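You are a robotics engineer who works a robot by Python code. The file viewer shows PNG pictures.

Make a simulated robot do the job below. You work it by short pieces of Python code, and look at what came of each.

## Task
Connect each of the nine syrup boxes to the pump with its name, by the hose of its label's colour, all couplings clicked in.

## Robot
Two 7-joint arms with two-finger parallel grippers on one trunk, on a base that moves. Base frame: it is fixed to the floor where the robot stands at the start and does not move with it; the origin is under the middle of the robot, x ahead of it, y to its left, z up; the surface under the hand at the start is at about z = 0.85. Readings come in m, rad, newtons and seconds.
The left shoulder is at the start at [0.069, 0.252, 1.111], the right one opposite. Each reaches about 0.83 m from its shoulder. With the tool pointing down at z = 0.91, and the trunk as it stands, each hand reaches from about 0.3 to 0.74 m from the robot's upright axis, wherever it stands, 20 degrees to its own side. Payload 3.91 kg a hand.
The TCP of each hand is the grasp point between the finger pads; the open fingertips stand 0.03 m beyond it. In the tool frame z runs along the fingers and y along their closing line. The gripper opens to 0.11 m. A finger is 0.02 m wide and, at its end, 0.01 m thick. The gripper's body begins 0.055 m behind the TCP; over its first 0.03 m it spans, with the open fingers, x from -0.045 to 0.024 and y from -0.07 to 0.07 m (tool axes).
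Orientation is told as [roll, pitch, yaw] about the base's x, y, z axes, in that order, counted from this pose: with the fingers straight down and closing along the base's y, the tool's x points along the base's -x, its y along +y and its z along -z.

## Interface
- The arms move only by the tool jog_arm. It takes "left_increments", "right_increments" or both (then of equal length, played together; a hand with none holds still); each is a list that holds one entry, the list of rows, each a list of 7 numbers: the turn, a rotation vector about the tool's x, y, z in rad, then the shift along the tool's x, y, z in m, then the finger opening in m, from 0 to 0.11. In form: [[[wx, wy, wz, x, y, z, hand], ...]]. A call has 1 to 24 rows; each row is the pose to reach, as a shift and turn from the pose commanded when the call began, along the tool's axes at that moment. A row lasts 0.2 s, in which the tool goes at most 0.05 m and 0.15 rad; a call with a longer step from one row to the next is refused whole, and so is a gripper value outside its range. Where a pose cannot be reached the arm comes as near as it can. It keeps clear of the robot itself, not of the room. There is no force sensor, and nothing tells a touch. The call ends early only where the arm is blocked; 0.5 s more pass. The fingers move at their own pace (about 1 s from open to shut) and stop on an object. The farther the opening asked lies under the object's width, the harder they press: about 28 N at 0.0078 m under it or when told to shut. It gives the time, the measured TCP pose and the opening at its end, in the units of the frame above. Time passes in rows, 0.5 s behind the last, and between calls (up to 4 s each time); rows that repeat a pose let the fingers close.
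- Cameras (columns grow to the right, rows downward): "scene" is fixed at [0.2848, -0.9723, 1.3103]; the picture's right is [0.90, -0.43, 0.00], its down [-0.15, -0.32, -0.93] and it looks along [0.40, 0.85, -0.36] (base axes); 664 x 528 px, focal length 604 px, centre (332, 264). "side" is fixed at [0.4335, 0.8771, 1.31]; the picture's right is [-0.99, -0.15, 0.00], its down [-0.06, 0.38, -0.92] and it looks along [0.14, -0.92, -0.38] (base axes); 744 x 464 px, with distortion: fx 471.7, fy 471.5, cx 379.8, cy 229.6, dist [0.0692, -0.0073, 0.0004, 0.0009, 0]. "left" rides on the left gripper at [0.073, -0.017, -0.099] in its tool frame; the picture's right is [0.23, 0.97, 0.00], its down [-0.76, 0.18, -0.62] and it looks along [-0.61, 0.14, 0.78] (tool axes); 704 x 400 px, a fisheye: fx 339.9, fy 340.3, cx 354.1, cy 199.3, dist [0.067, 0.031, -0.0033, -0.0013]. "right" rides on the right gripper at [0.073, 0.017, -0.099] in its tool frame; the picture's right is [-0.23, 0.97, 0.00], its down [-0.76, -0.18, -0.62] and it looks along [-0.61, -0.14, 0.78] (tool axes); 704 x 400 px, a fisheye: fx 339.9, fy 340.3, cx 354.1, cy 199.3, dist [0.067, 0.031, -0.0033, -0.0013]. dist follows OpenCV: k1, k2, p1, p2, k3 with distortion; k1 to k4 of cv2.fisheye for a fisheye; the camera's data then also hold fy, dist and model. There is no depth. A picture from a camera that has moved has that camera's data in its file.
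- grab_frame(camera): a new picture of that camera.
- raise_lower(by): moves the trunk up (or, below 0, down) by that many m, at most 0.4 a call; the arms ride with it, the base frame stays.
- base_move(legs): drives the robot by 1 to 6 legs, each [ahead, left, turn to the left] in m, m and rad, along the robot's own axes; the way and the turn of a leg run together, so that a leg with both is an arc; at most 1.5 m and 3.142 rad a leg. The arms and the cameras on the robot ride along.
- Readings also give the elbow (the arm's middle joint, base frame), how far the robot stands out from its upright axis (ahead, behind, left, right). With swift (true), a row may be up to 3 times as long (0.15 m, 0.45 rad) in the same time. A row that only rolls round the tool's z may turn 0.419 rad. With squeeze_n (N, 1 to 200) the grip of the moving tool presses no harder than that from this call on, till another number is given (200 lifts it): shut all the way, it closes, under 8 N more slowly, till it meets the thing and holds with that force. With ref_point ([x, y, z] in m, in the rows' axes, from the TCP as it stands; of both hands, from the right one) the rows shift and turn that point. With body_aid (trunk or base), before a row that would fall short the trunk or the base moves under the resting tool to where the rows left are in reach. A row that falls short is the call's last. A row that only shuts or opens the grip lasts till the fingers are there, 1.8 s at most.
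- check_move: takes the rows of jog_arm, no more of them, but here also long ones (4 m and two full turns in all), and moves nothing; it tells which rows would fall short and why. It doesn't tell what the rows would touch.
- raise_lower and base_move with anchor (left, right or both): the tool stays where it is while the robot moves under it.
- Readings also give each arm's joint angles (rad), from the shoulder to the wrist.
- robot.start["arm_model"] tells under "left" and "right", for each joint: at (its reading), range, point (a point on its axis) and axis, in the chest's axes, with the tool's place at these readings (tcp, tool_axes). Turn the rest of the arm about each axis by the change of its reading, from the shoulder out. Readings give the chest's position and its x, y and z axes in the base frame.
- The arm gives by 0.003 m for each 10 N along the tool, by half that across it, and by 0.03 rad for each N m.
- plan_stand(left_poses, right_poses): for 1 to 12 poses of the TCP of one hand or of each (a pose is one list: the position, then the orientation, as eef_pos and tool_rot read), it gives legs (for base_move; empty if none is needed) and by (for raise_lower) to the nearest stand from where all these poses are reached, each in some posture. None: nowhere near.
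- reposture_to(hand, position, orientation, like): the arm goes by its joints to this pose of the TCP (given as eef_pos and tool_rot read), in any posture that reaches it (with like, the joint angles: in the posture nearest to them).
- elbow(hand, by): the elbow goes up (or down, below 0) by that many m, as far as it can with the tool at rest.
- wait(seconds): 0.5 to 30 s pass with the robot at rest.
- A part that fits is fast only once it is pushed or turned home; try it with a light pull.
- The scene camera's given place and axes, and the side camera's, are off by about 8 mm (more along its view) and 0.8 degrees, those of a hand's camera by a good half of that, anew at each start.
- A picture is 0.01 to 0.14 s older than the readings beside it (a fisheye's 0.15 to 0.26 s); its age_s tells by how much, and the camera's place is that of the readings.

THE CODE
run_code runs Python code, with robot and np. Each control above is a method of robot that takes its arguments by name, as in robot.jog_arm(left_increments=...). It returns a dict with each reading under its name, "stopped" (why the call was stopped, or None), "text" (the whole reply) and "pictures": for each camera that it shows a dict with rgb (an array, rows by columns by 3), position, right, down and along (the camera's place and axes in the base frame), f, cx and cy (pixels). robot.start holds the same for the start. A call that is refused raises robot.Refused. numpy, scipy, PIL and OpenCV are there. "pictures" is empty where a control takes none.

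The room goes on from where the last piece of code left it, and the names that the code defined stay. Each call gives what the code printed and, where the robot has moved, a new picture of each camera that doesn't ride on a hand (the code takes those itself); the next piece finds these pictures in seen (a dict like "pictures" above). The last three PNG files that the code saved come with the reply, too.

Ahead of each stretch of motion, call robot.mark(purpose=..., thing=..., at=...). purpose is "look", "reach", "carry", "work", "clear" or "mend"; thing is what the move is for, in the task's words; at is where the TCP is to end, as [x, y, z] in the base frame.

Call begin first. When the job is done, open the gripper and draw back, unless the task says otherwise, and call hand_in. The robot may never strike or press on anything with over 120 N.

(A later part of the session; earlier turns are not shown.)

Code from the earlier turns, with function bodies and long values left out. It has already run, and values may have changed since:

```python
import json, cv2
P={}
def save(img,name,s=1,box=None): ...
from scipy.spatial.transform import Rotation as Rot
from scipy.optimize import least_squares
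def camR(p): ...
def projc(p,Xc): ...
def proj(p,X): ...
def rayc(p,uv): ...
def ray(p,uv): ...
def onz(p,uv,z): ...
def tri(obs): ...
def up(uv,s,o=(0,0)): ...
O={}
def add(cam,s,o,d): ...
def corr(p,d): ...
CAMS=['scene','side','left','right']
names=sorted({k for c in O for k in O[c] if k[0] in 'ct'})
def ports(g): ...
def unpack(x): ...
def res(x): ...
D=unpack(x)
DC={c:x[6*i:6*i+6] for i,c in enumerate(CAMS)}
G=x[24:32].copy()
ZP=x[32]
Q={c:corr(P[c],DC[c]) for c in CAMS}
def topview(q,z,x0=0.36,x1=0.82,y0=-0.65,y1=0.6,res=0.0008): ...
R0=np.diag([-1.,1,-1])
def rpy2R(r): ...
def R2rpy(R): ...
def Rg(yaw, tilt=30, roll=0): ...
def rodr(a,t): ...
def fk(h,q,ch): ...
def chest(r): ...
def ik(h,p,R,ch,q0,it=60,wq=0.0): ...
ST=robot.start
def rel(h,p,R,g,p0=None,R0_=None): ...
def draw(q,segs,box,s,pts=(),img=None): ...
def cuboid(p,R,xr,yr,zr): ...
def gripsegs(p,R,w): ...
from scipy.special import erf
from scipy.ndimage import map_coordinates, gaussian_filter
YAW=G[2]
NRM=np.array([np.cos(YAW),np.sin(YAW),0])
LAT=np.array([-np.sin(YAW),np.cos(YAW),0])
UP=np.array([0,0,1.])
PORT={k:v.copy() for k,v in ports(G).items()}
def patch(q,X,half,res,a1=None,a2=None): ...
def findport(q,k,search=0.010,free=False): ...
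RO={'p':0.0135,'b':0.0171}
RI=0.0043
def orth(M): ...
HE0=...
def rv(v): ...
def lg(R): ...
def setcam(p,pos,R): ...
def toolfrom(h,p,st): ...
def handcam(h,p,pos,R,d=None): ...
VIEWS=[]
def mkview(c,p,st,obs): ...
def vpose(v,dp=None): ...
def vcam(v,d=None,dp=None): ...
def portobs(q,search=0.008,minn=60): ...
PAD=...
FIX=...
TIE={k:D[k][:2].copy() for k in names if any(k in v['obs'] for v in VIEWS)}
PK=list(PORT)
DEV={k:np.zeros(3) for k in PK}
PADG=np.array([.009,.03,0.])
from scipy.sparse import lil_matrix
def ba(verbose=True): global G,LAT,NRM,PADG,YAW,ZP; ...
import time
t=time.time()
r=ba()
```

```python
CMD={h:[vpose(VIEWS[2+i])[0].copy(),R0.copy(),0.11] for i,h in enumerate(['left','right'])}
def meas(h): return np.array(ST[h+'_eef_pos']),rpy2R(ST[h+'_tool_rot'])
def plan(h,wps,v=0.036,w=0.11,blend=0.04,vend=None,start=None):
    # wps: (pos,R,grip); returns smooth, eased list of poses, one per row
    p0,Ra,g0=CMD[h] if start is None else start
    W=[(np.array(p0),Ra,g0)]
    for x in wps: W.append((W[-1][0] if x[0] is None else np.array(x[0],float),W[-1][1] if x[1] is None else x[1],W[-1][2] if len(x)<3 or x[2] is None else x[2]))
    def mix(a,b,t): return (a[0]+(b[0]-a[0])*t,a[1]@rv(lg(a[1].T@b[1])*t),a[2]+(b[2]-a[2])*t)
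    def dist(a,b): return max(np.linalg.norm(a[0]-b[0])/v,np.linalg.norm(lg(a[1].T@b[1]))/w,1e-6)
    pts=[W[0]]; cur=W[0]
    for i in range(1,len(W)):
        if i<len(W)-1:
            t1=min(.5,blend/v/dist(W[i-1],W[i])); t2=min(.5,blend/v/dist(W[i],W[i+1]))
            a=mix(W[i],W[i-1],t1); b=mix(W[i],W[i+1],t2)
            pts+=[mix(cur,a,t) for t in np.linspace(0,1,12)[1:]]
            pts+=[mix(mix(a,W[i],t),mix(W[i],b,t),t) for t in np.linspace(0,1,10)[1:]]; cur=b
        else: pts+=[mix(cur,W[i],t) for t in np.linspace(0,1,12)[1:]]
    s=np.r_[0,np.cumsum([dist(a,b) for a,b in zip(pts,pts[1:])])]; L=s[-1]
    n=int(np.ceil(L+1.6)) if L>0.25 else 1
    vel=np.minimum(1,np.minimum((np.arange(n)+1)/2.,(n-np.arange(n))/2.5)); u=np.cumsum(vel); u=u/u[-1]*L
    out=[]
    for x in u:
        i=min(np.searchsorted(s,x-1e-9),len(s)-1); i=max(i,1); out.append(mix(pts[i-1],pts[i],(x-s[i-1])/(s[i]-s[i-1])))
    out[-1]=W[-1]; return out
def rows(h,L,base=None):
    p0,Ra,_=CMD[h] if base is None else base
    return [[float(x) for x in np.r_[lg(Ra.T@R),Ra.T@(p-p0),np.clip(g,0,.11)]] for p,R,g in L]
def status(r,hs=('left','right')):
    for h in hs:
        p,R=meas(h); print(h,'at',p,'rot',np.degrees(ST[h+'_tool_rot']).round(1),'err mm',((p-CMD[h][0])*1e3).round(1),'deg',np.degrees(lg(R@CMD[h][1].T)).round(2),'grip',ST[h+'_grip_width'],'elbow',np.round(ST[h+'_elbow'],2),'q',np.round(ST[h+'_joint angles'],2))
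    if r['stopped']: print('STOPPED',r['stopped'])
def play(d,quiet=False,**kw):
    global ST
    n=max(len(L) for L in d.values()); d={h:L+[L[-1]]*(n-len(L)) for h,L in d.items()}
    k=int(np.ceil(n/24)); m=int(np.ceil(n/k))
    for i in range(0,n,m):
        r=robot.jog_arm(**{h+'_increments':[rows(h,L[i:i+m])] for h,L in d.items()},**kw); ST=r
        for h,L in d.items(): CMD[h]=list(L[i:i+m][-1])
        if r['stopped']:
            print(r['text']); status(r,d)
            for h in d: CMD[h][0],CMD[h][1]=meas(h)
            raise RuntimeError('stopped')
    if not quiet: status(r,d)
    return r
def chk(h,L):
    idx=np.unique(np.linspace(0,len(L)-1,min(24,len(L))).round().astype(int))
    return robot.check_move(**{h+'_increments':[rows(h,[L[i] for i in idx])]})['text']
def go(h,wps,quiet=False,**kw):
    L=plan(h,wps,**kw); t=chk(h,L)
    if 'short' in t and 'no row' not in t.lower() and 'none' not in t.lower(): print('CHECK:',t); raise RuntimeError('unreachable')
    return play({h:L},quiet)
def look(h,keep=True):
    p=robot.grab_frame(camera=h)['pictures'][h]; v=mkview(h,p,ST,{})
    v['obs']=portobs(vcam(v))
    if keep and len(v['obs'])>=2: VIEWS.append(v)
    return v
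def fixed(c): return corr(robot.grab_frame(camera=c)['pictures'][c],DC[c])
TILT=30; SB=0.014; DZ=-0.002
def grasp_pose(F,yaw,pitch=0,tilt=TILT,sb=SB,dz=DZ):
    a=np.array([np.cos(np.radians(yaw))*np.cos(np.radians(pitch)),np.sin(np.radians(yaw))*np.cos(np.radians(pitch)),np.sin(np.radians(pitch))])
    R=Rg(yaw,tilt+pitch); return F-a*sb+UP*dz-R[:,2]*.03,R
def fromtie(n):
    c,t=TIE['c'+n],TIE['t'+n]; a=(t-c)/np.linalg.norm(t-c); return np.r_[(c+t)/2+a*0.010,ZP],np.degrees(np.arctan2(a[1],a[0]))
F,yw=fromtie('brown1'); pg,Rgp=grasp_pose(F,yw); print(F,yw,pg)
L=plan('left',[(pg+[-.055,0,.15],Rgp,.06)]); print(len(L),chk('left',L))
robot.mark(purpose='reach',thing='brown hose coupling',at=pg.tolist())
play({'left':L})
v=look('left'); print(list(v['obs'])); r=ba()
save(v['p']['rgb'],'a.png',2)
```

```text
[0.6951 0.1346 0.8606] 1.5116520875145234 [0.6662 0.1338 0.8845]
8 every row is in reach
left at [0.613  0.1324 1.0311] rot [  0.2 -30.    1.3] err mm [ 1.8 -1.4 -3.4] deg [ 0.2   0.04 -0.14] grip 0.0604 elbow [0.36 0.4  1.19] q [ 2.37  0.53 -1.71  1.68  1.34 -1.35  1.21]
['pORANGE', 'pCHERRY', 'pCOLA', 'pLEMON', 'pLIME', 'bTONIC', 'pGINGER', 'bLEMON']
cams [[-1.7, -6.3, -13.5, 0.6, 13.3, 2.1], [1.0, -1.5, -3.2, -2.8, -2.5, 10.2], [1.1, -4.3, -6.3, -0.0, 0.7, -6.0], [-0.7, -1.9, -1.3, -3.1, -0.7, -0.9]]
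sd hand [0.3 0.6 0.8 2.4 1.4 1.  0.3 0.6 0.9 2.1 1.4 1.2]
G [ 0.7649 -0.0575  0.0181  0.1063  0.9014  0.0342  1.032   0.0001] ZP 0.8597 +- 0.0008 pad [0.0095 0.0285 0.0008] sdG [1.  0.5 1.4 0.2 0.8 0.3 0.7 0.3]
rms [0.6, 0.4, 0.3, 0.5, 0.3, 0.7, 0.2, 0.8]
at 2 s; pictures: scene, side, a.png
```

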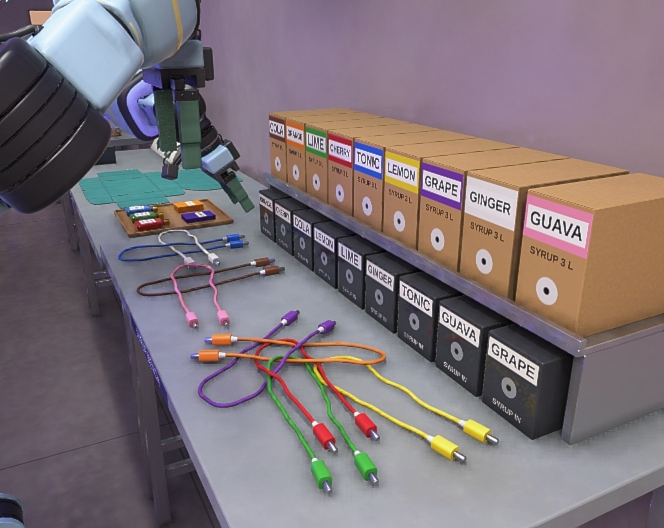

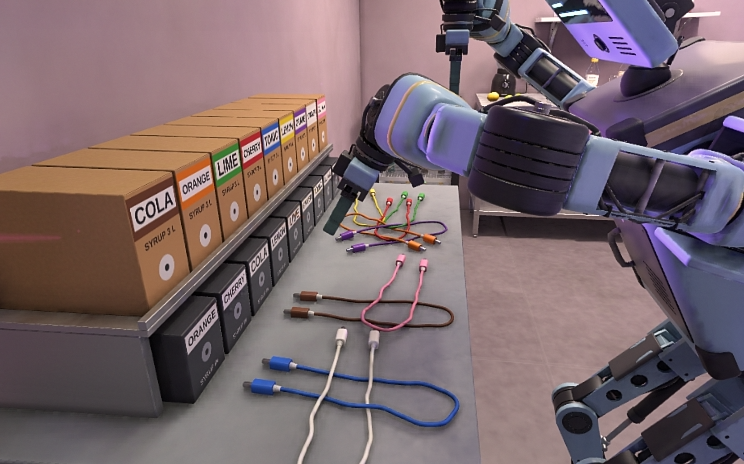

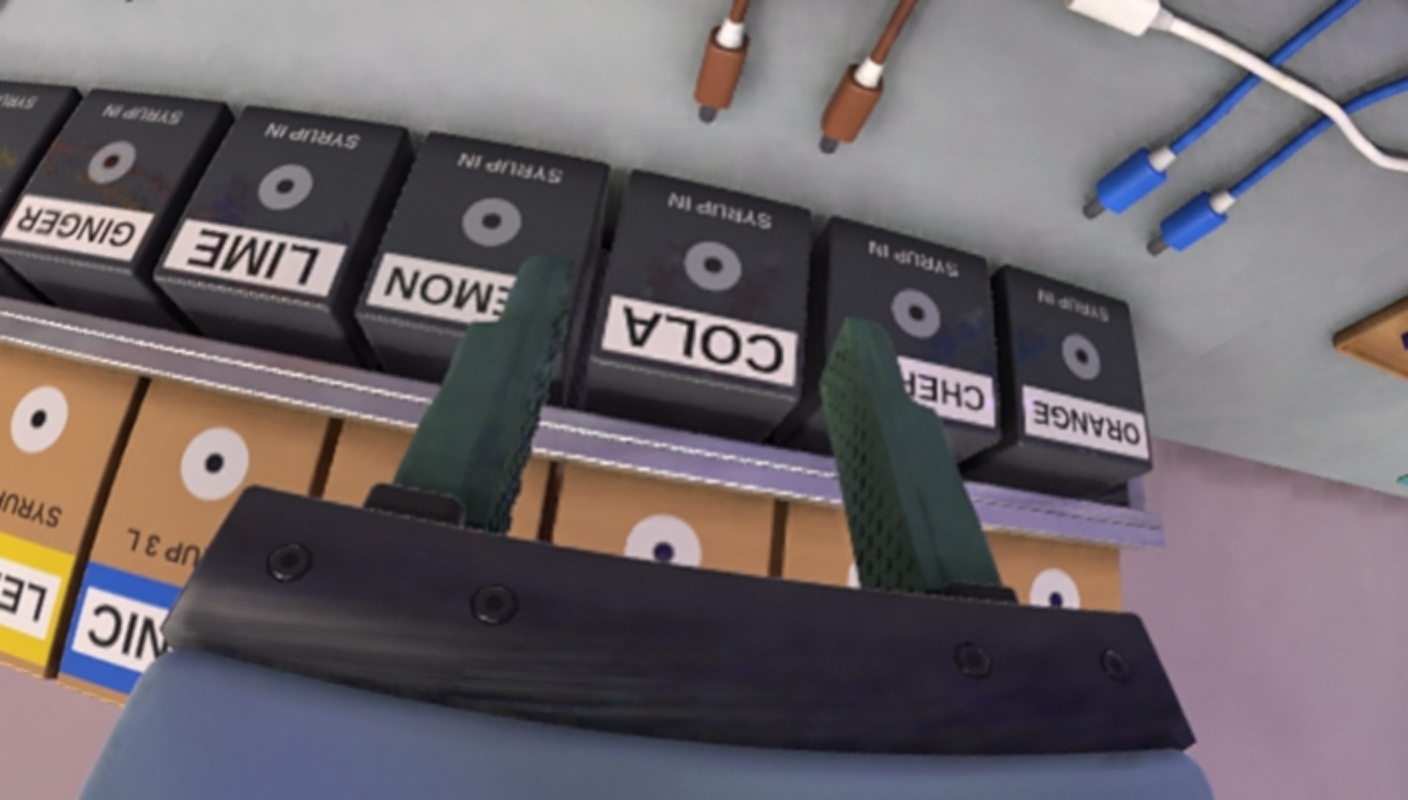

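```python
def camtool(h,p):
    t,Rc=HE0[h]; R=camR(p)@Rc.T; return p['position']-R@t,R
print(ST['text'])
p2=robot.grab_frame(camera='left')['pictures']['left']
for p in (v['p'],p2): print(camtool('left',p)[0],p['age_s'])
print(meas('left')[0],CMD['left'][0],fk('left',ST['left_joint angles'],chest(ST))[0]); print([x['dp']*1e3 for x in VIEWS])
PL=dict(L=.030,b=.009,r=.004,pin=.015,pr=.004,col=.010,cr=.005)
def plugR(yaw,pitch=0,roll=0): return Rot.from_euler('ZYX',[yaw,-pitch,roll],degrees=True).as_matrix()
def plugpts(pl=None):
    pl=PL if pl is None else pl; b,r=pl['b'],pl['r']; sec=[]
    for i in range(4):
        c=np.array([np.cos((i+.5)*np.pi/2),np.sin((i+.5)*np.pi/2)])*np.sqrt(2)*(b-r)
        sec+=[c+r*np.array([np.cos(t),np.sin(t)]) for t in np.linspace(i*np.pi/2,(i+1)*np.pi/2,5)]
    sec=np.array(sec); t=np.linspace(0,2*np.pi,17)[:-1]; ci=np.c_[np.cos(t),np.sin(t)]
    ring=lambda x,s:np.c_[np.full(len(s),x),s]
    return dict(body=[ring(0,sec),ring(-pl['L'],sec)],pin=[ring(0,ci*pl['pr']),ring(pl['pin']-.0015,ci*pl['pr']),ring(pl['pin'],ci*(pl['pr']-.0012))],col=[ring(-pl['L'],ci*pl['cr']),ring(-pl['L']-pl['col'],ci*pl['cr']*.75)])
def plugsegs(F,R):
    out=[]
    for k,rs in plugpts().items():
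        for g in rs: out.append(F+np.vstack([g,g[:1]])@R.T)
    return out
def crop(q,X,half=0.045,size=520,segs=(),pts=(),flip=None):
    uv=proj(q,X)[0]; n=int(max(14,half/np.linalg.norm(X-q['position'])*q['f'])); H,W=q['rgb'].shape[:2]; n=min(n,H//2)
    x0=int(np.clip(uv[0]-n,0,W-2*n)); y0=int(np.clip(uv[1]-n,0,H-2*n))
    a=draw(q,segs,(x0,y0,x0+2*n,y0+2*n),size/(2*n),pts); a=cv2.resize(a,(size,size))
    if flip if flip is not None else q.get('model')=='fisheye': a=a[::-1,::-1]
    return np.ascontiguousarray(a)
F,yw=fromtie('brown1'); q=vcam(v); QS=fixed('side'); QC=fixed('scene')
sg=plugsegs(F,plugR(yw))
save(np.vstack([np.hstack([crop(c,F-[.01,0,0],.04,segs=s) for c in (q,QS,QC)]) for s in ([],sg)]),'a.png')
```

```text
clock: 2.1
left_eef_pos: [0.613, 0.1324, 1.0311]
left_tool_rot: [0.004, -0.523, 0.022]
left_grip_width: 0.0604
left_joint angles: [2.372, 0.531, -1.714, 1.676, 1.339, -1.353, 1.206]
left_elbow: [0.3624, 0.3963, 1.1932]
right_eef_pos: [0.4289, -0.2544, 1.2127]
right_tool_rot: [0.0, 0.0, 0.0]
right_grip_width: 0.1102
right_joint angles: [2.702, 0.819, -1.492, 1.717, 2.112, -2.011, 1.04]
right_elbow: [0.2669, -0.4725, 1.2593]
left joints allow a turn about the tool's z of: [4.189, -1.745]
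trunk travel left (down, up): [-0.375, 0.139]
robot x, y, heading: [0.0039, 0.0011, -0.002]
stands out: [0.637, 0.3, 0.463, 0.545]
chest position: [0.0518, 0.0006, 1.1209]
chest axes: [[0.8749, 0.0, -0.4844], [0.0, 1.0, 0.0001], [0.4844, -0.0001, 0.8749]]
[0.6124 0.1333 1.0312] 0.22
[0.6124 0.1333 1.0312] 0.22
[0.613  0.1324 1.0311] [0.6112 0.1338 1.0345] [0.6129 0.1337 1.0327]
[array([0., 0., 0., 0., 0., 0.]), array([0., 0., 0., 0., 0., 0.]), array([ 0.1435, -0.0716,  0.04  ,  0.5859, -0.1888, -0.9369]), array([ 0.2453, -0.1546, -0.282 ,  0.0234, -0.0688, -0.0815]), array([-0.5291,  0.3011,  0.3511, -1.6718,  0.1143,  0.6279])]
at 2 s; pictures: a.png
```

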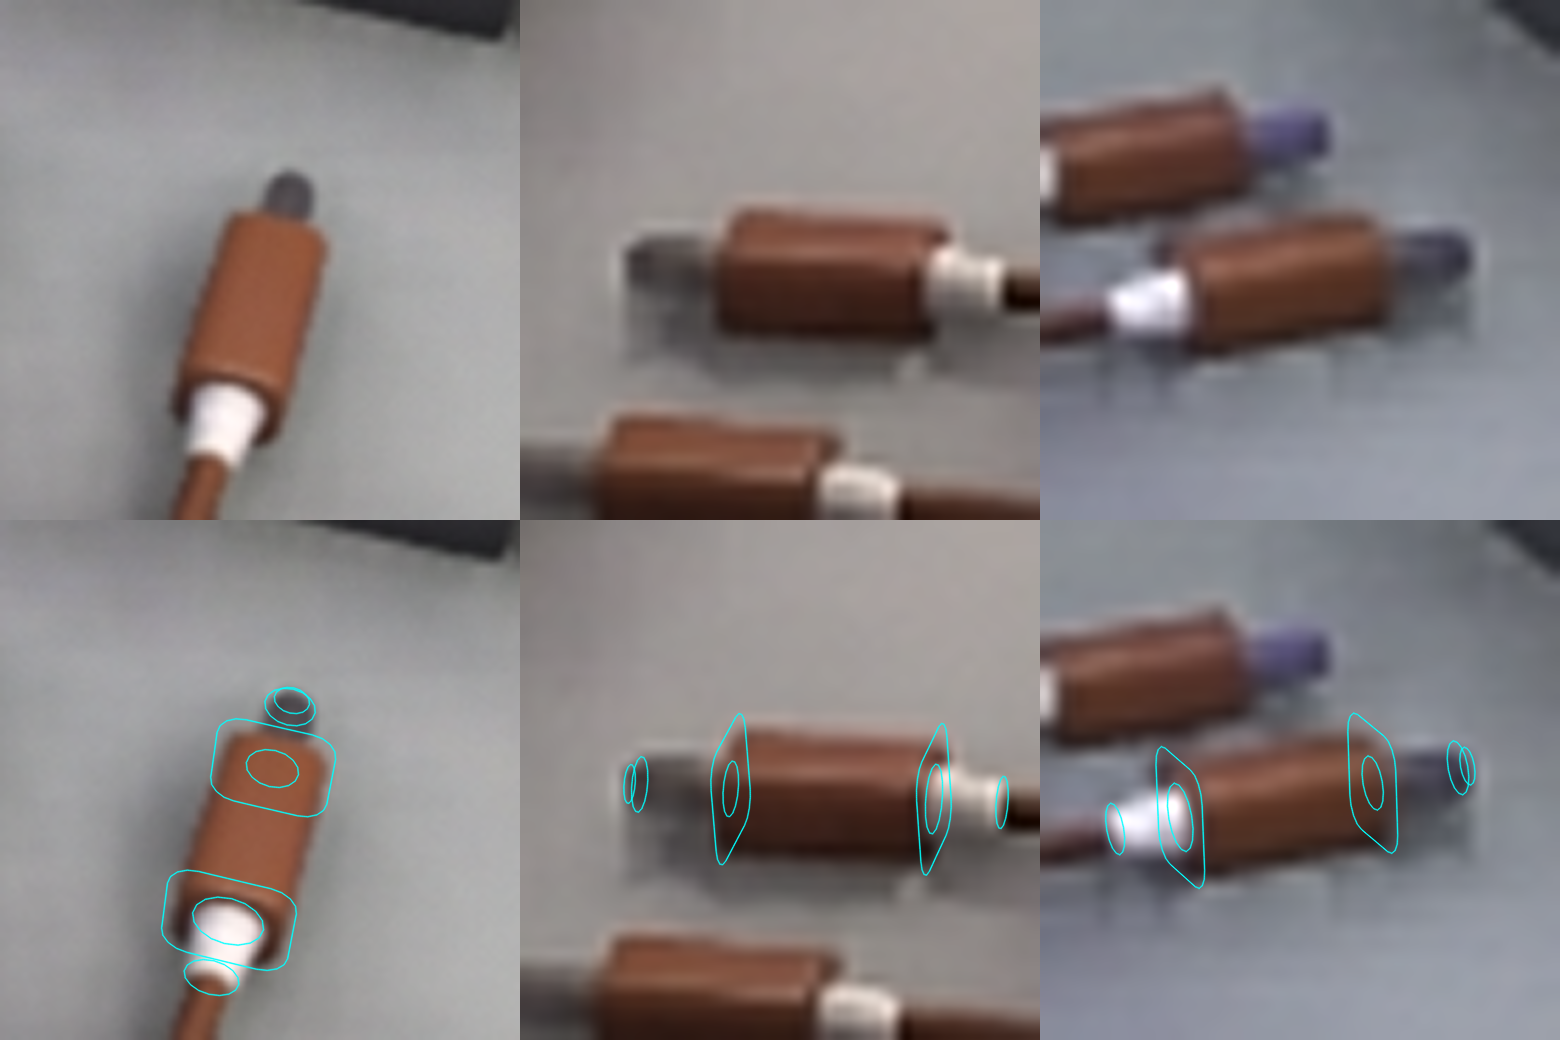

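```python
from scipy.spatial import ConvexHull
from matplotlib.path import Path as MP
```

```text
Traceback (most recent call last):
  File "code13", line 3, in <module>
    from matplotlib.path import Path as MP
ModuleNotFoundError: No module named 'matplotlib'
at 2 s; pictures: none, as the robot has not moved
```

```python
PL=dict(L=.031,b=.0075,r=.0038,pin=.015,pr=.0038,col=.010,cr=.0052)
HUE={'brown':(150,80,55),'blue':(40,105,220),'pink':(250,140,190),'red':(225,45,55),'green':(60,185,60),'yellow':(245,225,60),'orange':(240,130,35),'purple':(120,45,190),'white':None}
def feat(rgb,color):
    a=rgb.astype(np.float32); m=a.mean(2)
    if HUE[color] is None: return m/100,m/100
    h=np.array(HUE[color],np.float32); h-=h.mean(); h/=np.linalg.norm(h)
    return ((a-m[...,None])@h)/(m*.6+50),m/100
def inpoly(poly,uv,m=0.):
    poly=poly.astype(np.float32); return np.array([cv2.pointPolygonTest(poly,(float(u),float(v)),True)>-m for u,v in uv])
def blocked(q,X,grips):
    out=np.zeros(len(X),bool)
    for p,R,w in grips:
        o=R.T@(q['position']-p); d=(X-p)@R-o
        for lo,hi in [((-.0105,w/2+.0012,-.06),(.0105,w/2+.013,.031)),((-.0105,-w/2-.013,-.06),(.0105,-w/2-.0012,.031)),((-.045,-.07,-.12),(.024,.07,-.055))]:
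            t1=(np.array(lo)-o)/d; t2=(np.array(hi)-o)/d; a=np.minimum(t1,t2).max(1); b=np.maximum(t1,t2).min(1)
            out|=(a<b)&(a<1)&(b>0)
    return out
def contour(q,F,R,pl,grips):
    M={k:np.vstack(g) for k,g in plugpts(pl).items()}; H={}
    for k in M:
        uv=proj(q,F+M[k]@R.T); H[k]=(uv,cv2.convexHull(uv.astype(np.float32),returnPoints=False).ravel())
    ax=(q['position']-F)@R[:,0]; out=[]
    hose=F+np.array([[-pl['L']-pl['col']-s,y,z] for s in(0,.02) for y in(-.0035,.0035) for z in(-.0035,.0035)])@R.T
    hose=cv2.convexHull(proj(q,hose).astype(np.float32))[:,0]
    for k in M:
        uv,hi=H[k]; cen=uv[hi].mean(0); I=[]
        ln=np.linalg.norm(uv[np.roll(hi,-1)]-uv[hi],axis=1); s=np.r_[0,np.cumsum(ln)]; n=int(np.clip(s[-1]/1.5,12,70))
        for x in (np.arange(n)+.5)/n*s[-1]:
            e=np.searchsorted(s,x)-1; I.append((hi[e],hi[(e+1)%len(hi)],(x-s[e])/ln[e]))
        I=np.array(I); i,j,t=I[:,0].astype(int),I[:,1].astype(int),I[:,2:3]
        p=uv[i]*(1-t)+uv[j]*t; tg=uv[j]-uv[i]; nr=np.c_[tg[:,1],-tg[:,0]]; nr/=np.linalg.norm(nr,axis=1)[:,None]; nr*=np.sign(((p-cen)*nr).sum(1))[:,None]
        X=F+(M[k][i]*(1-t)+M[k][j]*t)@R.T; poly=lambda z:H[z][0][H[z][1]]
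        hh,ww=q['rgb'].shape[:2]; ok=(p.min(1)>4)&(p[:,0]<ww-5)&(p[:,1]<hh-5)
        if k=='body':
            if ax<-pl['L']: ok&=~inpoly(poly('col'),p,1.)&~inpoly(hose,p,1.)
            if ax>0: ok&=~inpoly(poly('pin'),p,1.)
        elif k=='pin': ok&=~inpoly(poly('body'),p,1.5)
        else:
            if ax>-pl['L']: ok&=~inpoly(poly('body'),p,1.)
            ok&=~inpoly(hose,p,.5)
        ok&=~blocked(q,X,grips)
        out.append((k,i[ok],j[ok],t[ok],p[ok],nr[ok]))
    return out
def edges(img,p,nr,rng,sign):
    s=np.arange(-rng-1.5,rng+1.51,.25); pr=map_coordinates(img,[p[:,1:2]+nr[:,1:2]*s,p[:,0:1]+nr[:,0:1]*s],order=1,mode='nearest')
    g=np.gradient(gaussian_filter(pr,(0,2.5)),axis=1)*4; g=np.abs(g) if sign==0 else np.maximum(-g*sign,0)
    k=np.argmax(g*np.exp(-.5*(s/(rng*.8))**2)*(np.abs(s)<=rng),1); off=np.zeros(len(p)); st=np.zeros(len(p))
    for n in range(len(p)):
        kk=k[n]
        while kk<len(s)-2 and g[n,kk+1]>g[n,kk]: kk+=1
        while kk>1 and g[n,kk-1]>g[n,kk]: kk-=1
        sl=slice(max(kk-4,0),kk+5); w=np.maximum(g[n,sl]-.5*g[n,kk],0)+1e-9; off[n]=(w*s[sl]).sum()/w.sum(); st[n]=g[n,kk]
    return off,st
SHK=['L','b','r','pin','pr','cr']
def fitplug(cams,color,F0,R0_,sig=(.005,.005,.001,.15,.05,.05),grips=(),rngs=(5,3,2,1.5,1.5),shape=False,wts=None,usepin=True):
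    # params: shift along plug axes, then yaw,pitch,roll about plug axes, all with priors
    FE=[feat(q['rgb'],color) for q in cams]; x=np.zeros(6+(6 if shape else 0)); wts=wts or [1]*len(cams)
    def pose(x): return F0+R0_@x[:3],R0_@rv([x[5],-x[4],x[3]])
    def shp(x): return {**PL,**{k:PL[k]+d for k,d in zip(SHK,x[6:])}}
    for rng in rngs:
        F,R=pose(x); T=[]
        for q,fe,wq in zip(cams,FE,wts):
            for k,i,j,t,p,nr in contour(q,F,R,shp(x),grips):
                if len(p)==0 or (k=='pin' and not usepin) or (k=='col' and color=='white'): continue
                off,st=edges(fe[0] if k=='body' else fe[1],p,nr,rng,0 if k=='pin' or color=='white' else 1)
                w=np.clip(st/(.12 if k=='body' and color!='white' else .15),0,1)*(1 if k=='body' else .6)*wq
                T.append((q,k,i,j,t,p+nr*off[:,None],nr,w))
        def f(x):
            F,R=pose(x); M={k:np.vstack(g) for k,g in plugpts(shp(x)).items()}
            return np.concatenate([((proj(q,F+(M[k][i]*(1-t)+M[k][j]*t)@R.T)-e)*nr).sum(1)*w/.6 for q,k,i,j,t,e,nr,w in T]+[np.zeros(0)])
        sg=np.r_[sig,[.001]*(len(x)-6)]
        for it in range(3):
            e=f(x); J=np.array([(f(x+d*1e-5)-e)/1e-5 for d in np.eye(len(x))]).T; w=1/(1+(e/max(1.,rng/2))**2)*.4
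            Hh=(J*w[:,None]).T@J+np.diag(1/sg**2); x=x-np.linalg.solve(Hh,J.T@(w*e)+x/sg**2)
    F,R=pose(x); e=f(x)*.6
    return dict(F=F,R=R,x=x,sd=np.sqrt(np.diag(np.linalg.inv(Hh))),med=float(np.median(np.abs(e))),n=len(e),shape=shp(x),cov=np.linalg.inv(Hh))
def ypr(R): y,p,r=Rot.from_matrix(R).as_euler('ZYX',degrees=True); return np.round([y,-p,r],1)
def plugsegs2(q,F,R,grips=()):
    return contour(q,F,R,PL,grips)
def showfit(cams,F,R,grips=(),half=.04,size=480,extra=()):
    top=[];bot=[]
    for q in cams:
        X=F-R[:,0]*.012; top.append(crop(q,X,half,size))
        sg=[]
        for k,g in plugpts().items():
            W=F+np.vstack(g)@R.T; hi=cv2.convexHull(proj(q,W).astype(np.float32),returnPoints=False).ravel(); sg.append(W[np.r_[hi,hi[0]]])
        bot.append(crop(q,X,half,size,segs=sg+list(extra)))
    return np.vstack([np.hstack(top),np.hstack(bot)])
for n in ['brown1','brown2','blue1','blue2']:
    F,yw=fromtie(n); f=fitplug([q,QS,QC,vcam(VIEWS[2])],n[:-1],F,plugR(yw),shape=True,sig=(.005,.005,.003,.15,.1,.1))
    print(n,f['F'],ypr(f['R']),{k:round(v*1e3,1) for k,v in f['shape'].items()},f['med'],f['n'])
for n in ['green1','green2','yellow1','yellow2','orange1','orange2']:
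    F,yw=fromtie(n); f=fitplug([QC,vcam(VIEWS[3])],n[:-1],F,plugR(yw),shape=True,sig=(.005,.005,.003,.15,.1,.1),grips=[(*vpose(VIEWS[3]),.11)])
    print(n,f['F'],ypr(f['R']),{k:round(v*1e3,1) for k,v in f['shape'].items()},f['med'],f['n'])
```

```text
brown1 [0.6959 0.1347 0.8592] [ 1.5 -0.6 -1.9] {'L': np.float64(30.4), 'b': np.float64(7.3), 'r': np.float64(4.2), 'pin': np.float64(14.9), 'pr': np.float64(3.9), 'col': 10.0, 'cr': np.float64(4.6)} 0.12568892334611623 239
brown2 [0.6954 0.1909 0.8593] [ 0.2 -0.7 -1.8] {'L': np.float64(30.5), 'b': np.float64(7.2), 'r': np.float64(3.7), 'pin': np.float64(14.9), 'pr': np.float64(3.8), 'col': 10.0, 'cr': np.float64(4.5)} 0.11061992068679852 240
blue1 [0.6816 0.3281 0.8589] [-5.5 -0.5 -0.5] {'L': np.float64(30.0), 'b': np.float64(7.3), 'r': np.float64(3.3), 'pin': np.float64(14.9), 'pr': np.float64(4.0), 'col': 10.0, 'cr': np.float64(4.0)} 0.15737282959850088 248
blue2 [0.6889 0.379  0.859 ] [-2.8 -0.4  1.3] {'L': np.float64(30.1), 'b': np.float64(7.4), 'r': np.float64(3.4), 'pin': np.float64(14.8), 'pr': np.float64(4.1), 'col': 10.0, 'cr': np.float64(4.0)} 0.14957696514162508 247
green1 [ 0.5093 -0.4929  0.8579] [-98.    3.5   1. ] {'L': np.float64(30.4), 'b': np.float64(7.4), 'r': np.float64(3.8), 'pin': np.float64(14.6), 'pr': np.float64(2.4), 'col': 10.0, 'cr': np.float64(4.6)} 0.17500843601274824 108
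green2 [ 0.561  -0.5035  0.8583] [-96.2   3.2   0.4] {'L': np.float64(30.4), 'b': np.float64(7.5), 'r': np.float64(4.0), 'pin': np.float64(14.4), 'pr': np.float64(2.4), 'col': 10.0, 'cr': np.float64(4.6)} 0.1754384163275869 105
yellow1 [ 0.6669 -0.5163  0.8597] [-77.4   3.2  -0.1] {'L': np.float64(30.1), 'b': np.float64(7.7), 'r': np.float64(3.6), 'pin': np.float64(14.6), 'pr': np.float64(2.5), 'col': 10.0, 'cr': np.float64(4.6)} 0.20585754591633432 85
yellow2 [ 0.7226 -0.5076  0.8601] [-75.8   2.7   0.1] {'L': np.float64(29.9), 'b': np.float64(7.7), 'r': np.float64(3.6), 'pin': np.float64(14.7), 'pr': np.float64(2.5), 'col': 10.0, 'cr': np.float64(4.6)} 0.22352292958793557 106
orange1 [ 0.4564 -0.1535  0.8578] [150.4  -3.8   6.9] {'L': np.float64(30.1), 'b': np.float64(7.8), 'r': np.float64(3.7), 'pin': np.float64(14.6), 'pr': np.float64(2.0), 'col': 10.0, 'cr': np.float64(4.5)} 0.2059147363694765 122
orange2 [ 0.4892 -0.1102  0.8577] [148.9  -3.8   0.7] {'L': np.float64(29.9), 'b': np.float64(7.6), 'r': np.float64(3.7), 'pin': np.float64(14.7), 'pr': np.float64(2.1), 'col': 10.0, 'cr': np.float64(4.5)} 0.09445726497263592 116
at 2 s; pictures: none, as the robot has not moved
```

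```python
PL=dict(L=.0302,b=.0074,r=.0038,pin=.0149,pr=.0039,col=.010,cr=.0045); DZ=-0.001
f=fitplug([q,QS,QC],'brown',np.array([.6959,.1347,.8592]),plugR(1.5)); print(f['F'],ypr(f['R']))
pg,Rgp=grasp_pose(f['F'],ypr(f['R'])[0])
OFF={'left':CMD['left'][0]-vpose(v)[0],'right':np.zeros(3)}; print(OFF)
go('left',[(pg+OFF['left']+[-.010,0,.035],Rgp,.034)],v=.03)
v=look('left'); print(list(v['obs'])); r=ba(); q=vcam(v); print('actual-cmd',(vpose(v)[0]-CMD['left'][0])*1e3)
gr=[(*vpose(v),v['w'])]
f=fitplug([q,QS,QC],'brown',f['F'],f['R'],grips=gr); print(f['F'],ypr(f['R']),f['sd']*1e3,f['med'])
save(q['rgb'][::-1,::-1],'a.png',2); save(showfit([q,fixed('side'),fixed('scene')],f['F'],f['R']),'b.png')
```

```text
[0.6959 0.1347 0.8591] [ 1.5 -0.5 -0.3]
{'left': array([-0.001 ,  0.0007,  0.003 ]), 'right': array([0., 0., 0.])}
left at [0.6589 0.134  0.9224] rot [  0.2 -29.9   1.4] err mm [ 3.  -0.7  1.3] deg [0.15 0.1  0.02] grip 0.039 elbow [0.38 0.38 1.13] q [ 2.17  0.47 -1.78  1.51  1.18 -1.17  1.19]
['pORANGE', 'pCHERRY', 'pCOLA', 'pLEMON', 'pLIME']
cams [[-2.5, -6.4, -12.3, 0.4, 13.5, 3.0], [0.5, -1.5, -2.5, -2.8, -1.6, 9.8], [1.1, -4.2, -6.0, 0.8, 0.6, -4.5], [-0.7, -1.8, -1.1, -1.9, -0.6, -0.7]]
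sd hand [0.3 0.6 0.8 2.1 1.3 0.9 0.3 0.6 0.8 1.9 1.4 1.1]
G [ 0.7643 -0.0574  0.0174  0.1062  0.9014  0.0342  1.0318  0.0001] ZP 0.8598 +- 0.0007 pad [0.0095 0.0286 0.0008] sdG [0.9 0.5 1.3 0.2 0.7 0.3 0.6 0.3]
rms [0.6, 0.5, 0.3, 0.5, 0.4, 0.3, 0.7, 0.2, 1.1]
actual-cmd [ 2.4972 -0.0657 -0.0303]
[0.6956 0.1347 0.8591] [ 1.5 -0.5 -1.1] [ 0.3715  0.1275  0.2593  6.0993  9.5023 25.7649] 0.16507333435674915
at 4 s; pictures: scene, side, a.png, b.png
```

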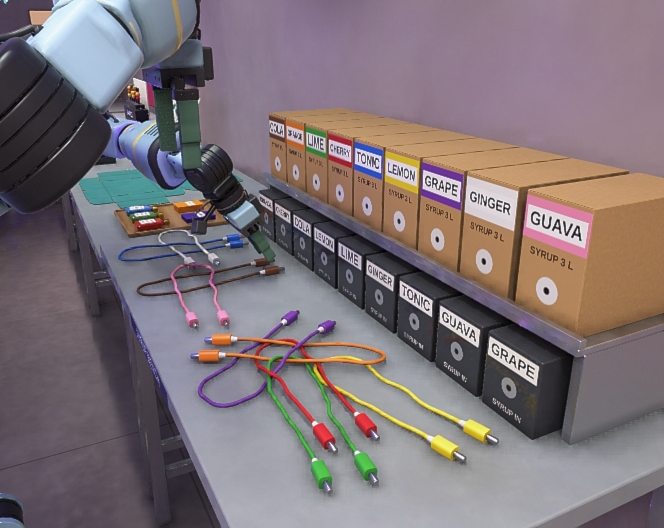

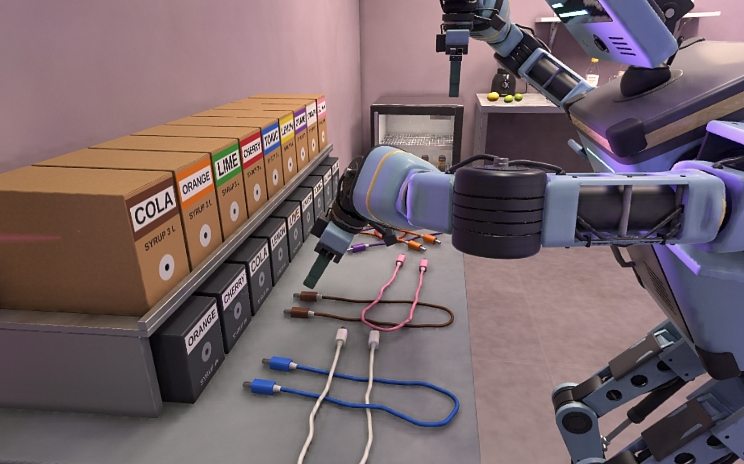

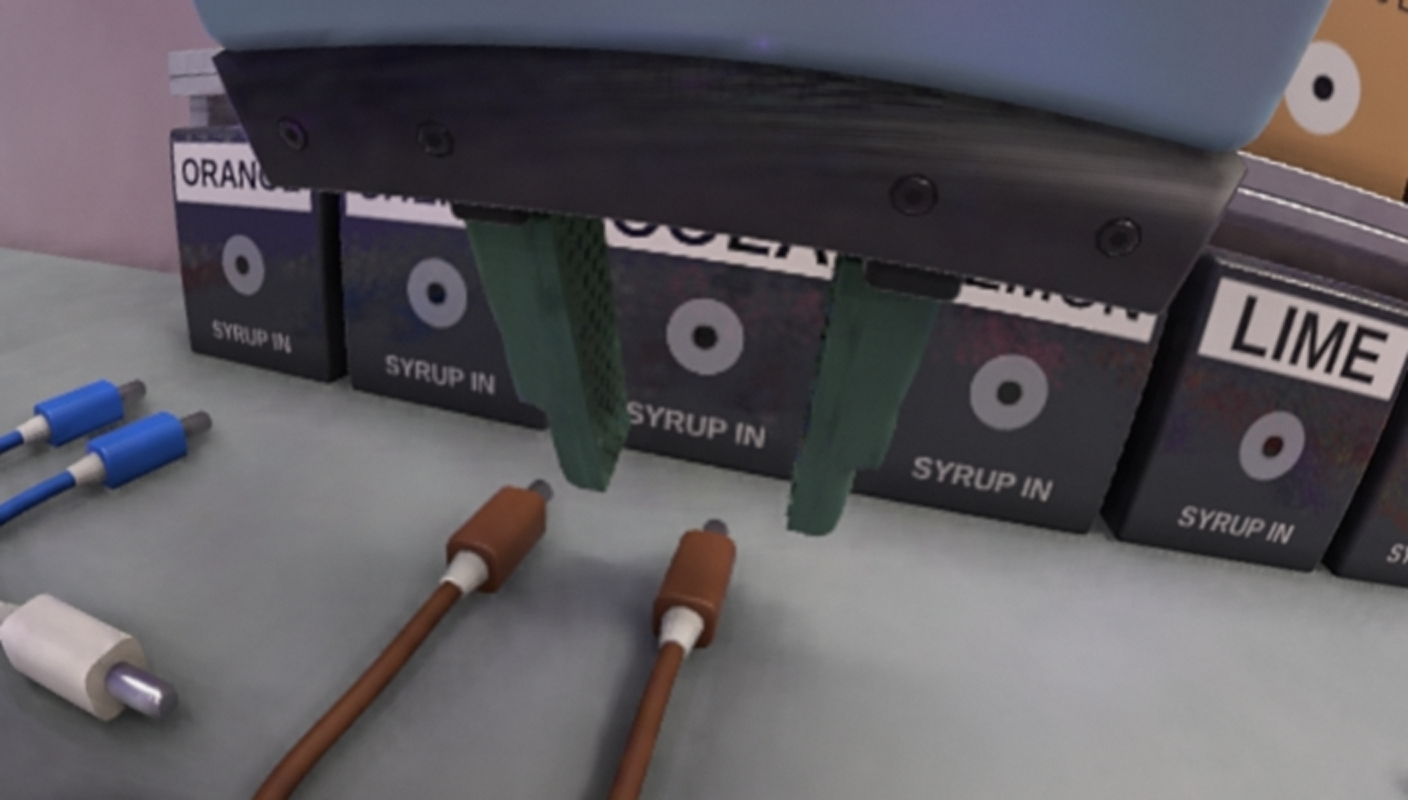

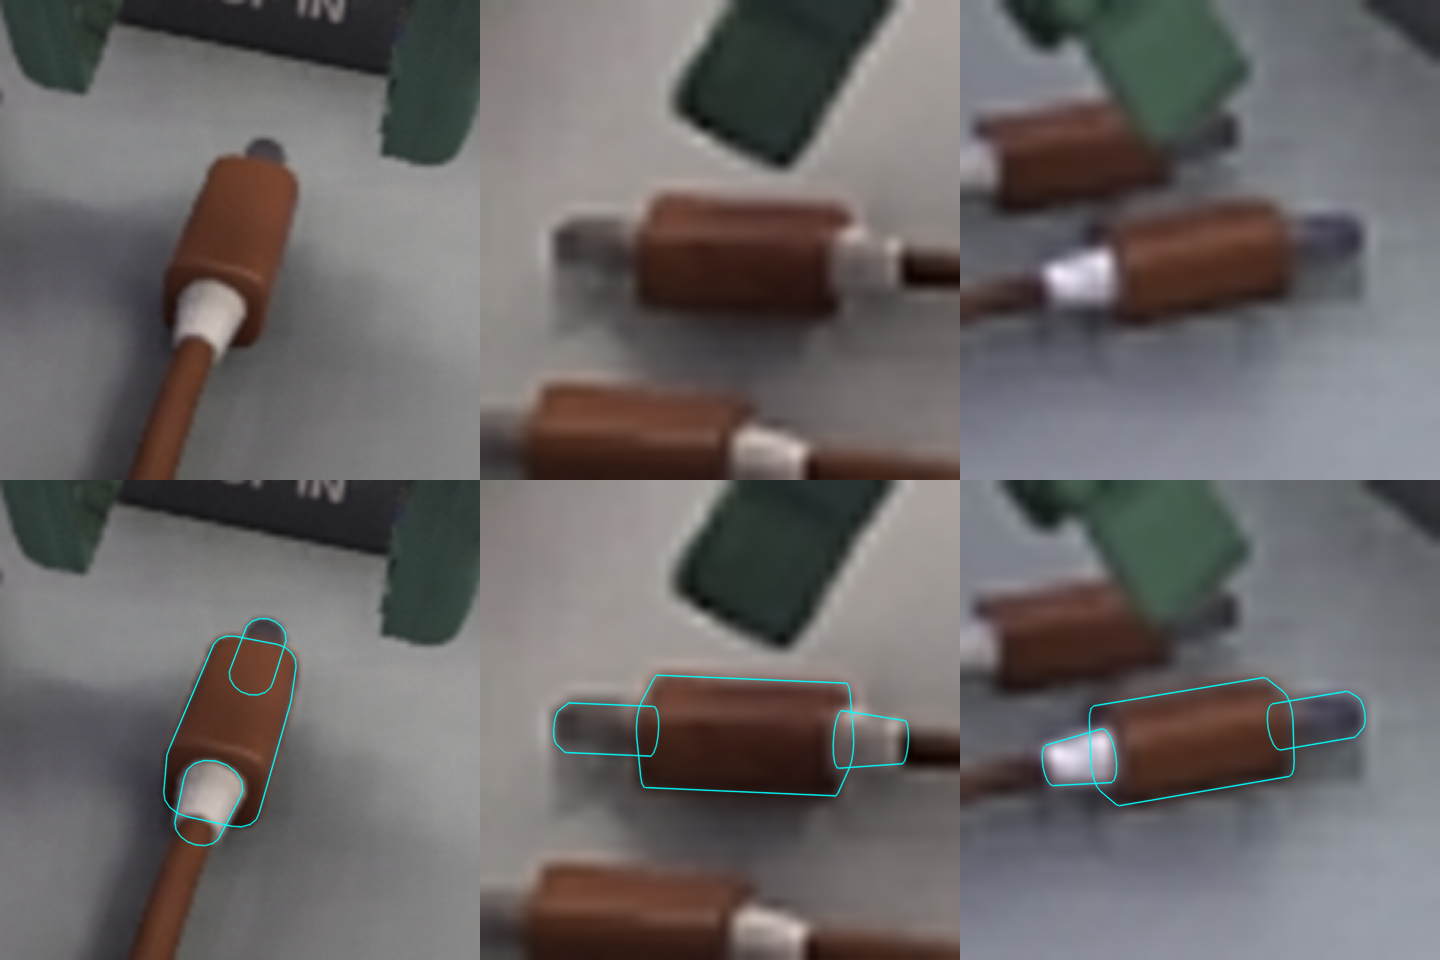

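```python
def locate(v):
    # refine this view's tool pose on the ports it shows
    ks=list(v['obs'])
    if not ks: return v
    X=np.array([PORT[k] for k in ks]); U=np.array([v['obs'][k] for k in ks])
    s=least_squares(lambda d:np.r_[((proj(vcam(v,None,d*1e-3),X)-U)/.25).ravel(),d/np.array([.7]*3+[1.]*3)],np.zeros(6),loss='soft_l1',f_scale=2)
    v['dp']=s.x*1e-3; v['res']=np.abs(proj(vcam(v),X)-U).max(); return v
def shut(h,g=0.0):
    return play({h:[(CMD[h][0],CMD[h][1],g)]})
pg,Rgp=grasp_pose(f['F'],ypr(f['R'])[0]); OFF['left']=CMD['left'][0]-vpose(v)[0]
go('left',[(pg+OFF['left'],Rgp,.034)],v=.015)
print('tcp err',(meas('left')[0]-pg)*1e3)
shut('left')
v=locate(look('left')); q=vcam(v); gr=[(*vpose(v),v['w'])]; print(list(v['obs']),v['dp']*1e3,(vpose(v)[0]-pg)*1e3)
f=fitplug([q,fixed('side'),fixed('scene')],'brown',f['F'],f['R'],grips=gr); print(f['F'],ypr(f['R']),f['sd']*1e3,f['med'])
p,R=vpose(v); print('in tool',R.T@(f['F']-p)*1e3,R.T@f['R'][:,0])
save(q['rgb'][::-1,::-1],'a.png',2); save(showfit([q,fixed('side'),fixed('scene')],f['F'],f['R']),'b.png')
```

```text
left at [0.6648 0.1335 0.8828] rot [  0.2 -29.9   1.4] err mm [ 0.7 -0.5 -0.3] deg [0.15 0.1  0.02] grip 0.034 elbow [0.38 0.37 1.11] q [ 2.11  0.44 -1.82  1.45  1.13 -1.11  1.2 ]
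tcp err [-1.8376 -0.4795 -0.2515]
left at [0.6653 0.1344 0.8824] rot [  0.2 -29.9   1.4] err mm [ 1.2  0.4 -0.7] deg [0.15 0.1  0.02] grip 0.0148 elbow [0.38 0.37 1.11] q [ 2.11  0.44 -1.82  1.45  1.13 -1.11  1.2 ]
['pORANGE', 'pLIME'] [ 1.3449 -0.0449  0.2741  0.6389 -0.0033 -0.2278] [ 0.0862  0.3483 -0.8144]
[0.695  0.135  0.8596] [ 1.6 -0.3 -1.9] [ 0.6406  0.259   0.2922  9.3678  8.0205 33.3628] 0.1928959750030523
in tool [-13.2505  -0.1426  33.7233] [-0.8638  0.0025  0.5038]
at 6 s; pictures: scene, side, a.png, b.png
```

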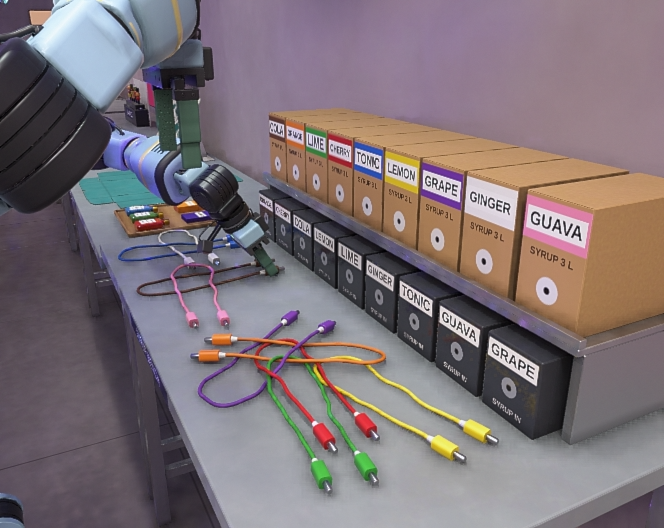

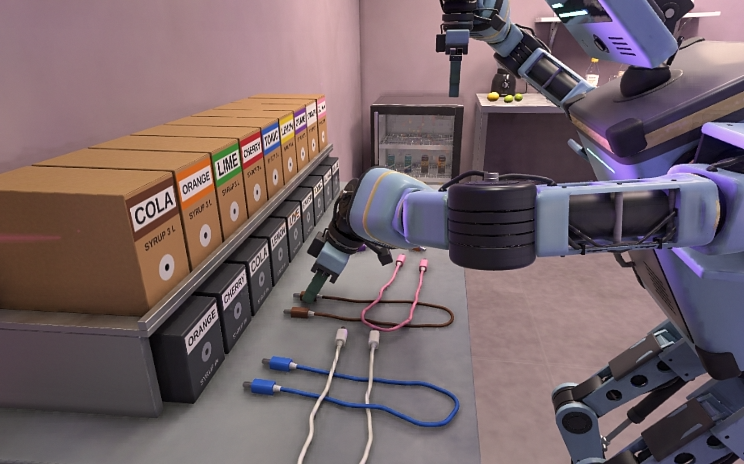

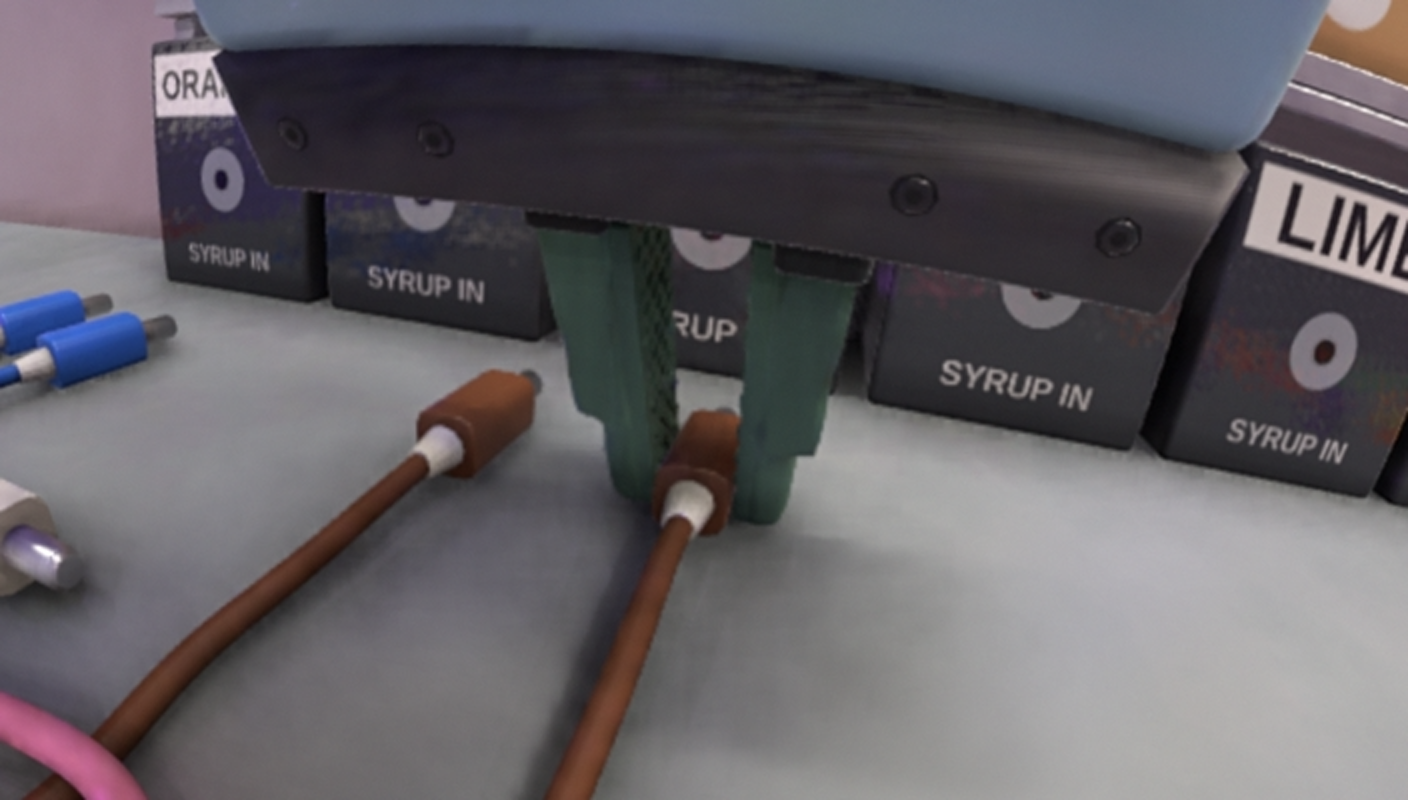

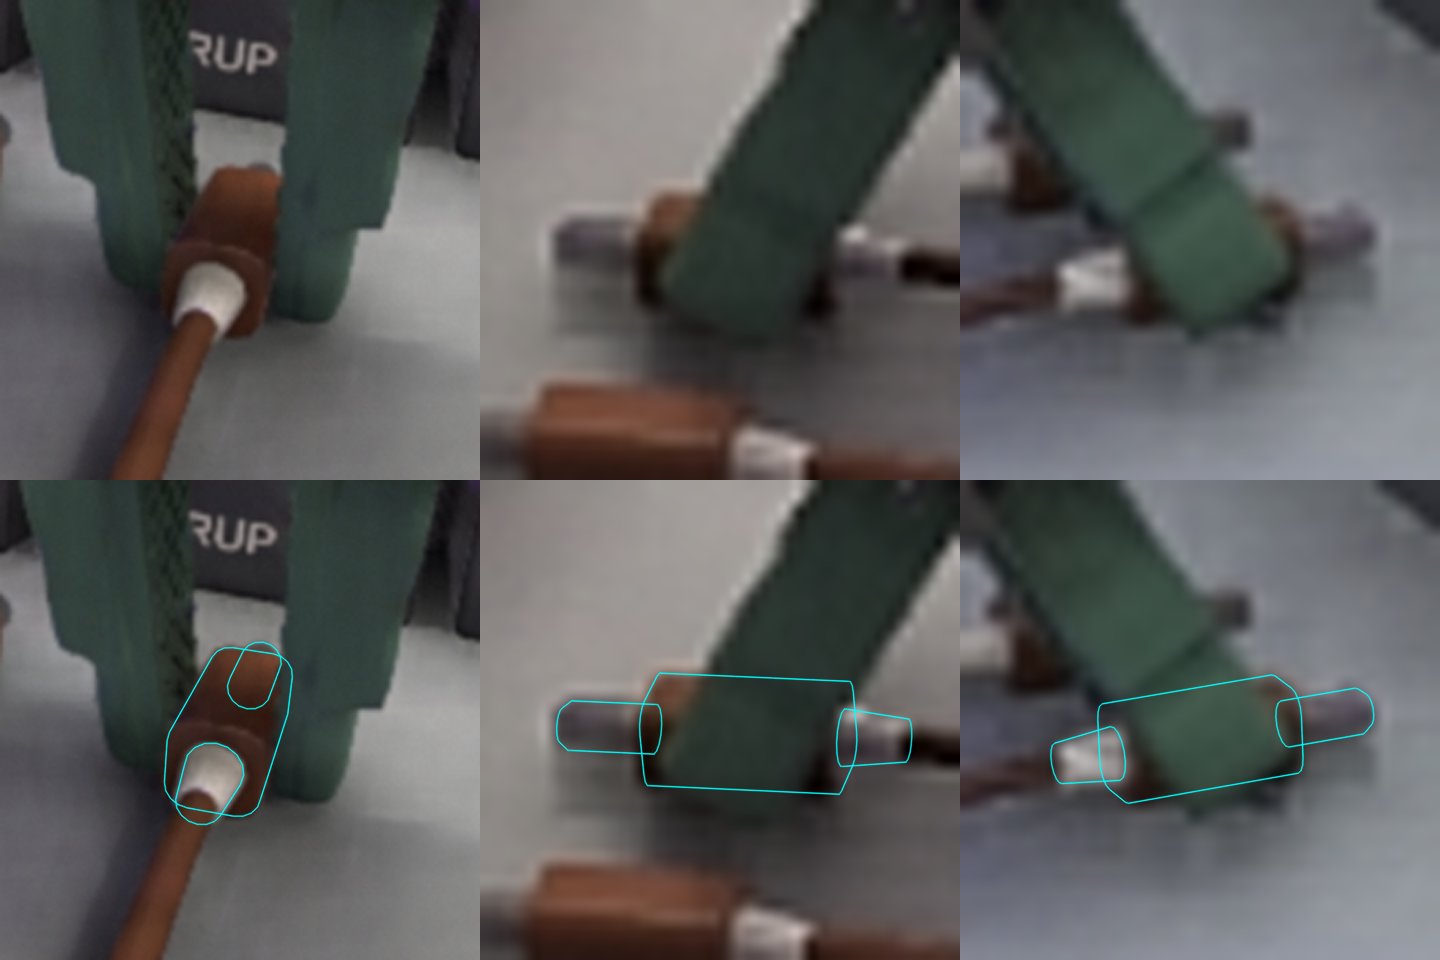

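```python
HOLD={}
def sethold(h,color,f,v):
    p,R=vpose(v); a=R.T@f['R'][:,0]; a[1]=0; a/=np.linalg.norm(a); y=np.array([0,1.,0])
    HOLD[h]=dict(color=color,F=R.T@(f['F']-p),R=np.c_[a,y,np.cross(a,y)])
    print('hold',HOLD[h]['F']*1e3,'tilt %.1f'%np.degrees(np.arctan2(a[2],-a[0])))
def portpose(h,k,d,roll=0):
    # d: distance of the body's front face from the panel
    H=HOLD[h]; R=plugR(np.degrees(YAW),0,roll)@H['R'].T; return PORT[k]-NRM*d-R@H['F'],R
def inhand(h,v,extra=(),sig=(.002,.0004,.002,.004,.04,.004),rngs=(4,2.5,1.5,1.5)):
    H=HOLD[h]; p,R=vpose(v); q=vcam(v)
    return fitplug([q]+list(extra),H['color'],p+R@H['F'],R@H['R'],sig=sig,grips=[(p,R,ST[h+'_grip_width'])],rngs=rngs,wts=[1]+[.5]*len(extra))
def aimerr(f,k):
    tip=f['F']+f['R'][:,0]*PL['pin']; e=tip-PORT[k]; return np.array([e@NRM,e@LAT,e[2]])*1e3
def ringseg(k,r):
    t=np.linspace(0,2*np.pi,25); return PORT[k]+r*(np.cos(t)[:,None]*LAT+np.sin(t)[:,None]*UP)
sethold('left','brown',f,v)
k='pCOLA'; pp,Rp=portpose('left',k,.027)
robot.mark(purpose='carry',thing='brown hose coupling to the COLA pump',at=pp.tolist())
o=np.array([-.0012,0,.0005])
go('left',[(CMD['left'][0]+[0,.004,.03],None,0),(pp+o-NRM*.015,Rp,0),(pp+o,Rp,0)],v=.02)
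v=locate(look('left')); print(list(v['obs']),v['dp']*1e3,v['res'],'act-cmd',(vpose(v)[0]-CMD['left'][0])*1e3)
QS,QC=fixed('side'),fixed('scene')
for ex in ([],[QS,QC]):
    f=inhand('left',v,ex); print('aim',aimerr(f,k),ypr(f['R']),f['x']*1e3,f['sd']*1e3,f['med'])
q=vcam(v); save(q['rgb'][::-1,::-1],'a.png',2); save(showfit([q,QS,QC],f['F']+0,f['R'],extra=[ringseg(k,RI),ringseg(k,RO[k[0]])],half=.05),'b.png')
```

```text
hold [-13.2505  -0.1426  33.7233] tilt 30.3
left at [0.705  0.1545 0.9246] rot [ -0.2 -30.4   1. ] err mm [1.1 0.4 0.2] deg [-0.19 -0.17 -0.14] grip 0.0148 elbow [0.39 0.36 1.13] q [ 2.15  0.42 -1.77  1.28  1.24 -1.1   1.  ]
['pORANGE', 'pCHERRY', 'pLEMON'] [ 1.1731 -0.5895  0.9506  1.4585 -0.1108 -0.5174] 0.27350715635844836 act-cmd [ 1.4537 -0.0323  0.3411]
aim [-13.8356  -0.4138   1.9234] [ 1.   0.1 -0.1] [-2.0314 -0.2947  1.0063  1.3209 -0.5912 -0.2296] [1.1118 0.1948 0.4937 3.6631 8.8795 3.9861] 0.24678746223993556
aim [-13.1211  -0.3215   1.6532] [ 1.   0.2 -0.1] [-1.3176 -0.1999  0.6978  1.2627  1.8929 -0.2286] [0.9558 0.1813 0.4292 3.6663 8.5442 3.9865] 0.25089196419607684
at 7 s; pictures: scene, side, a.png, b.png
```

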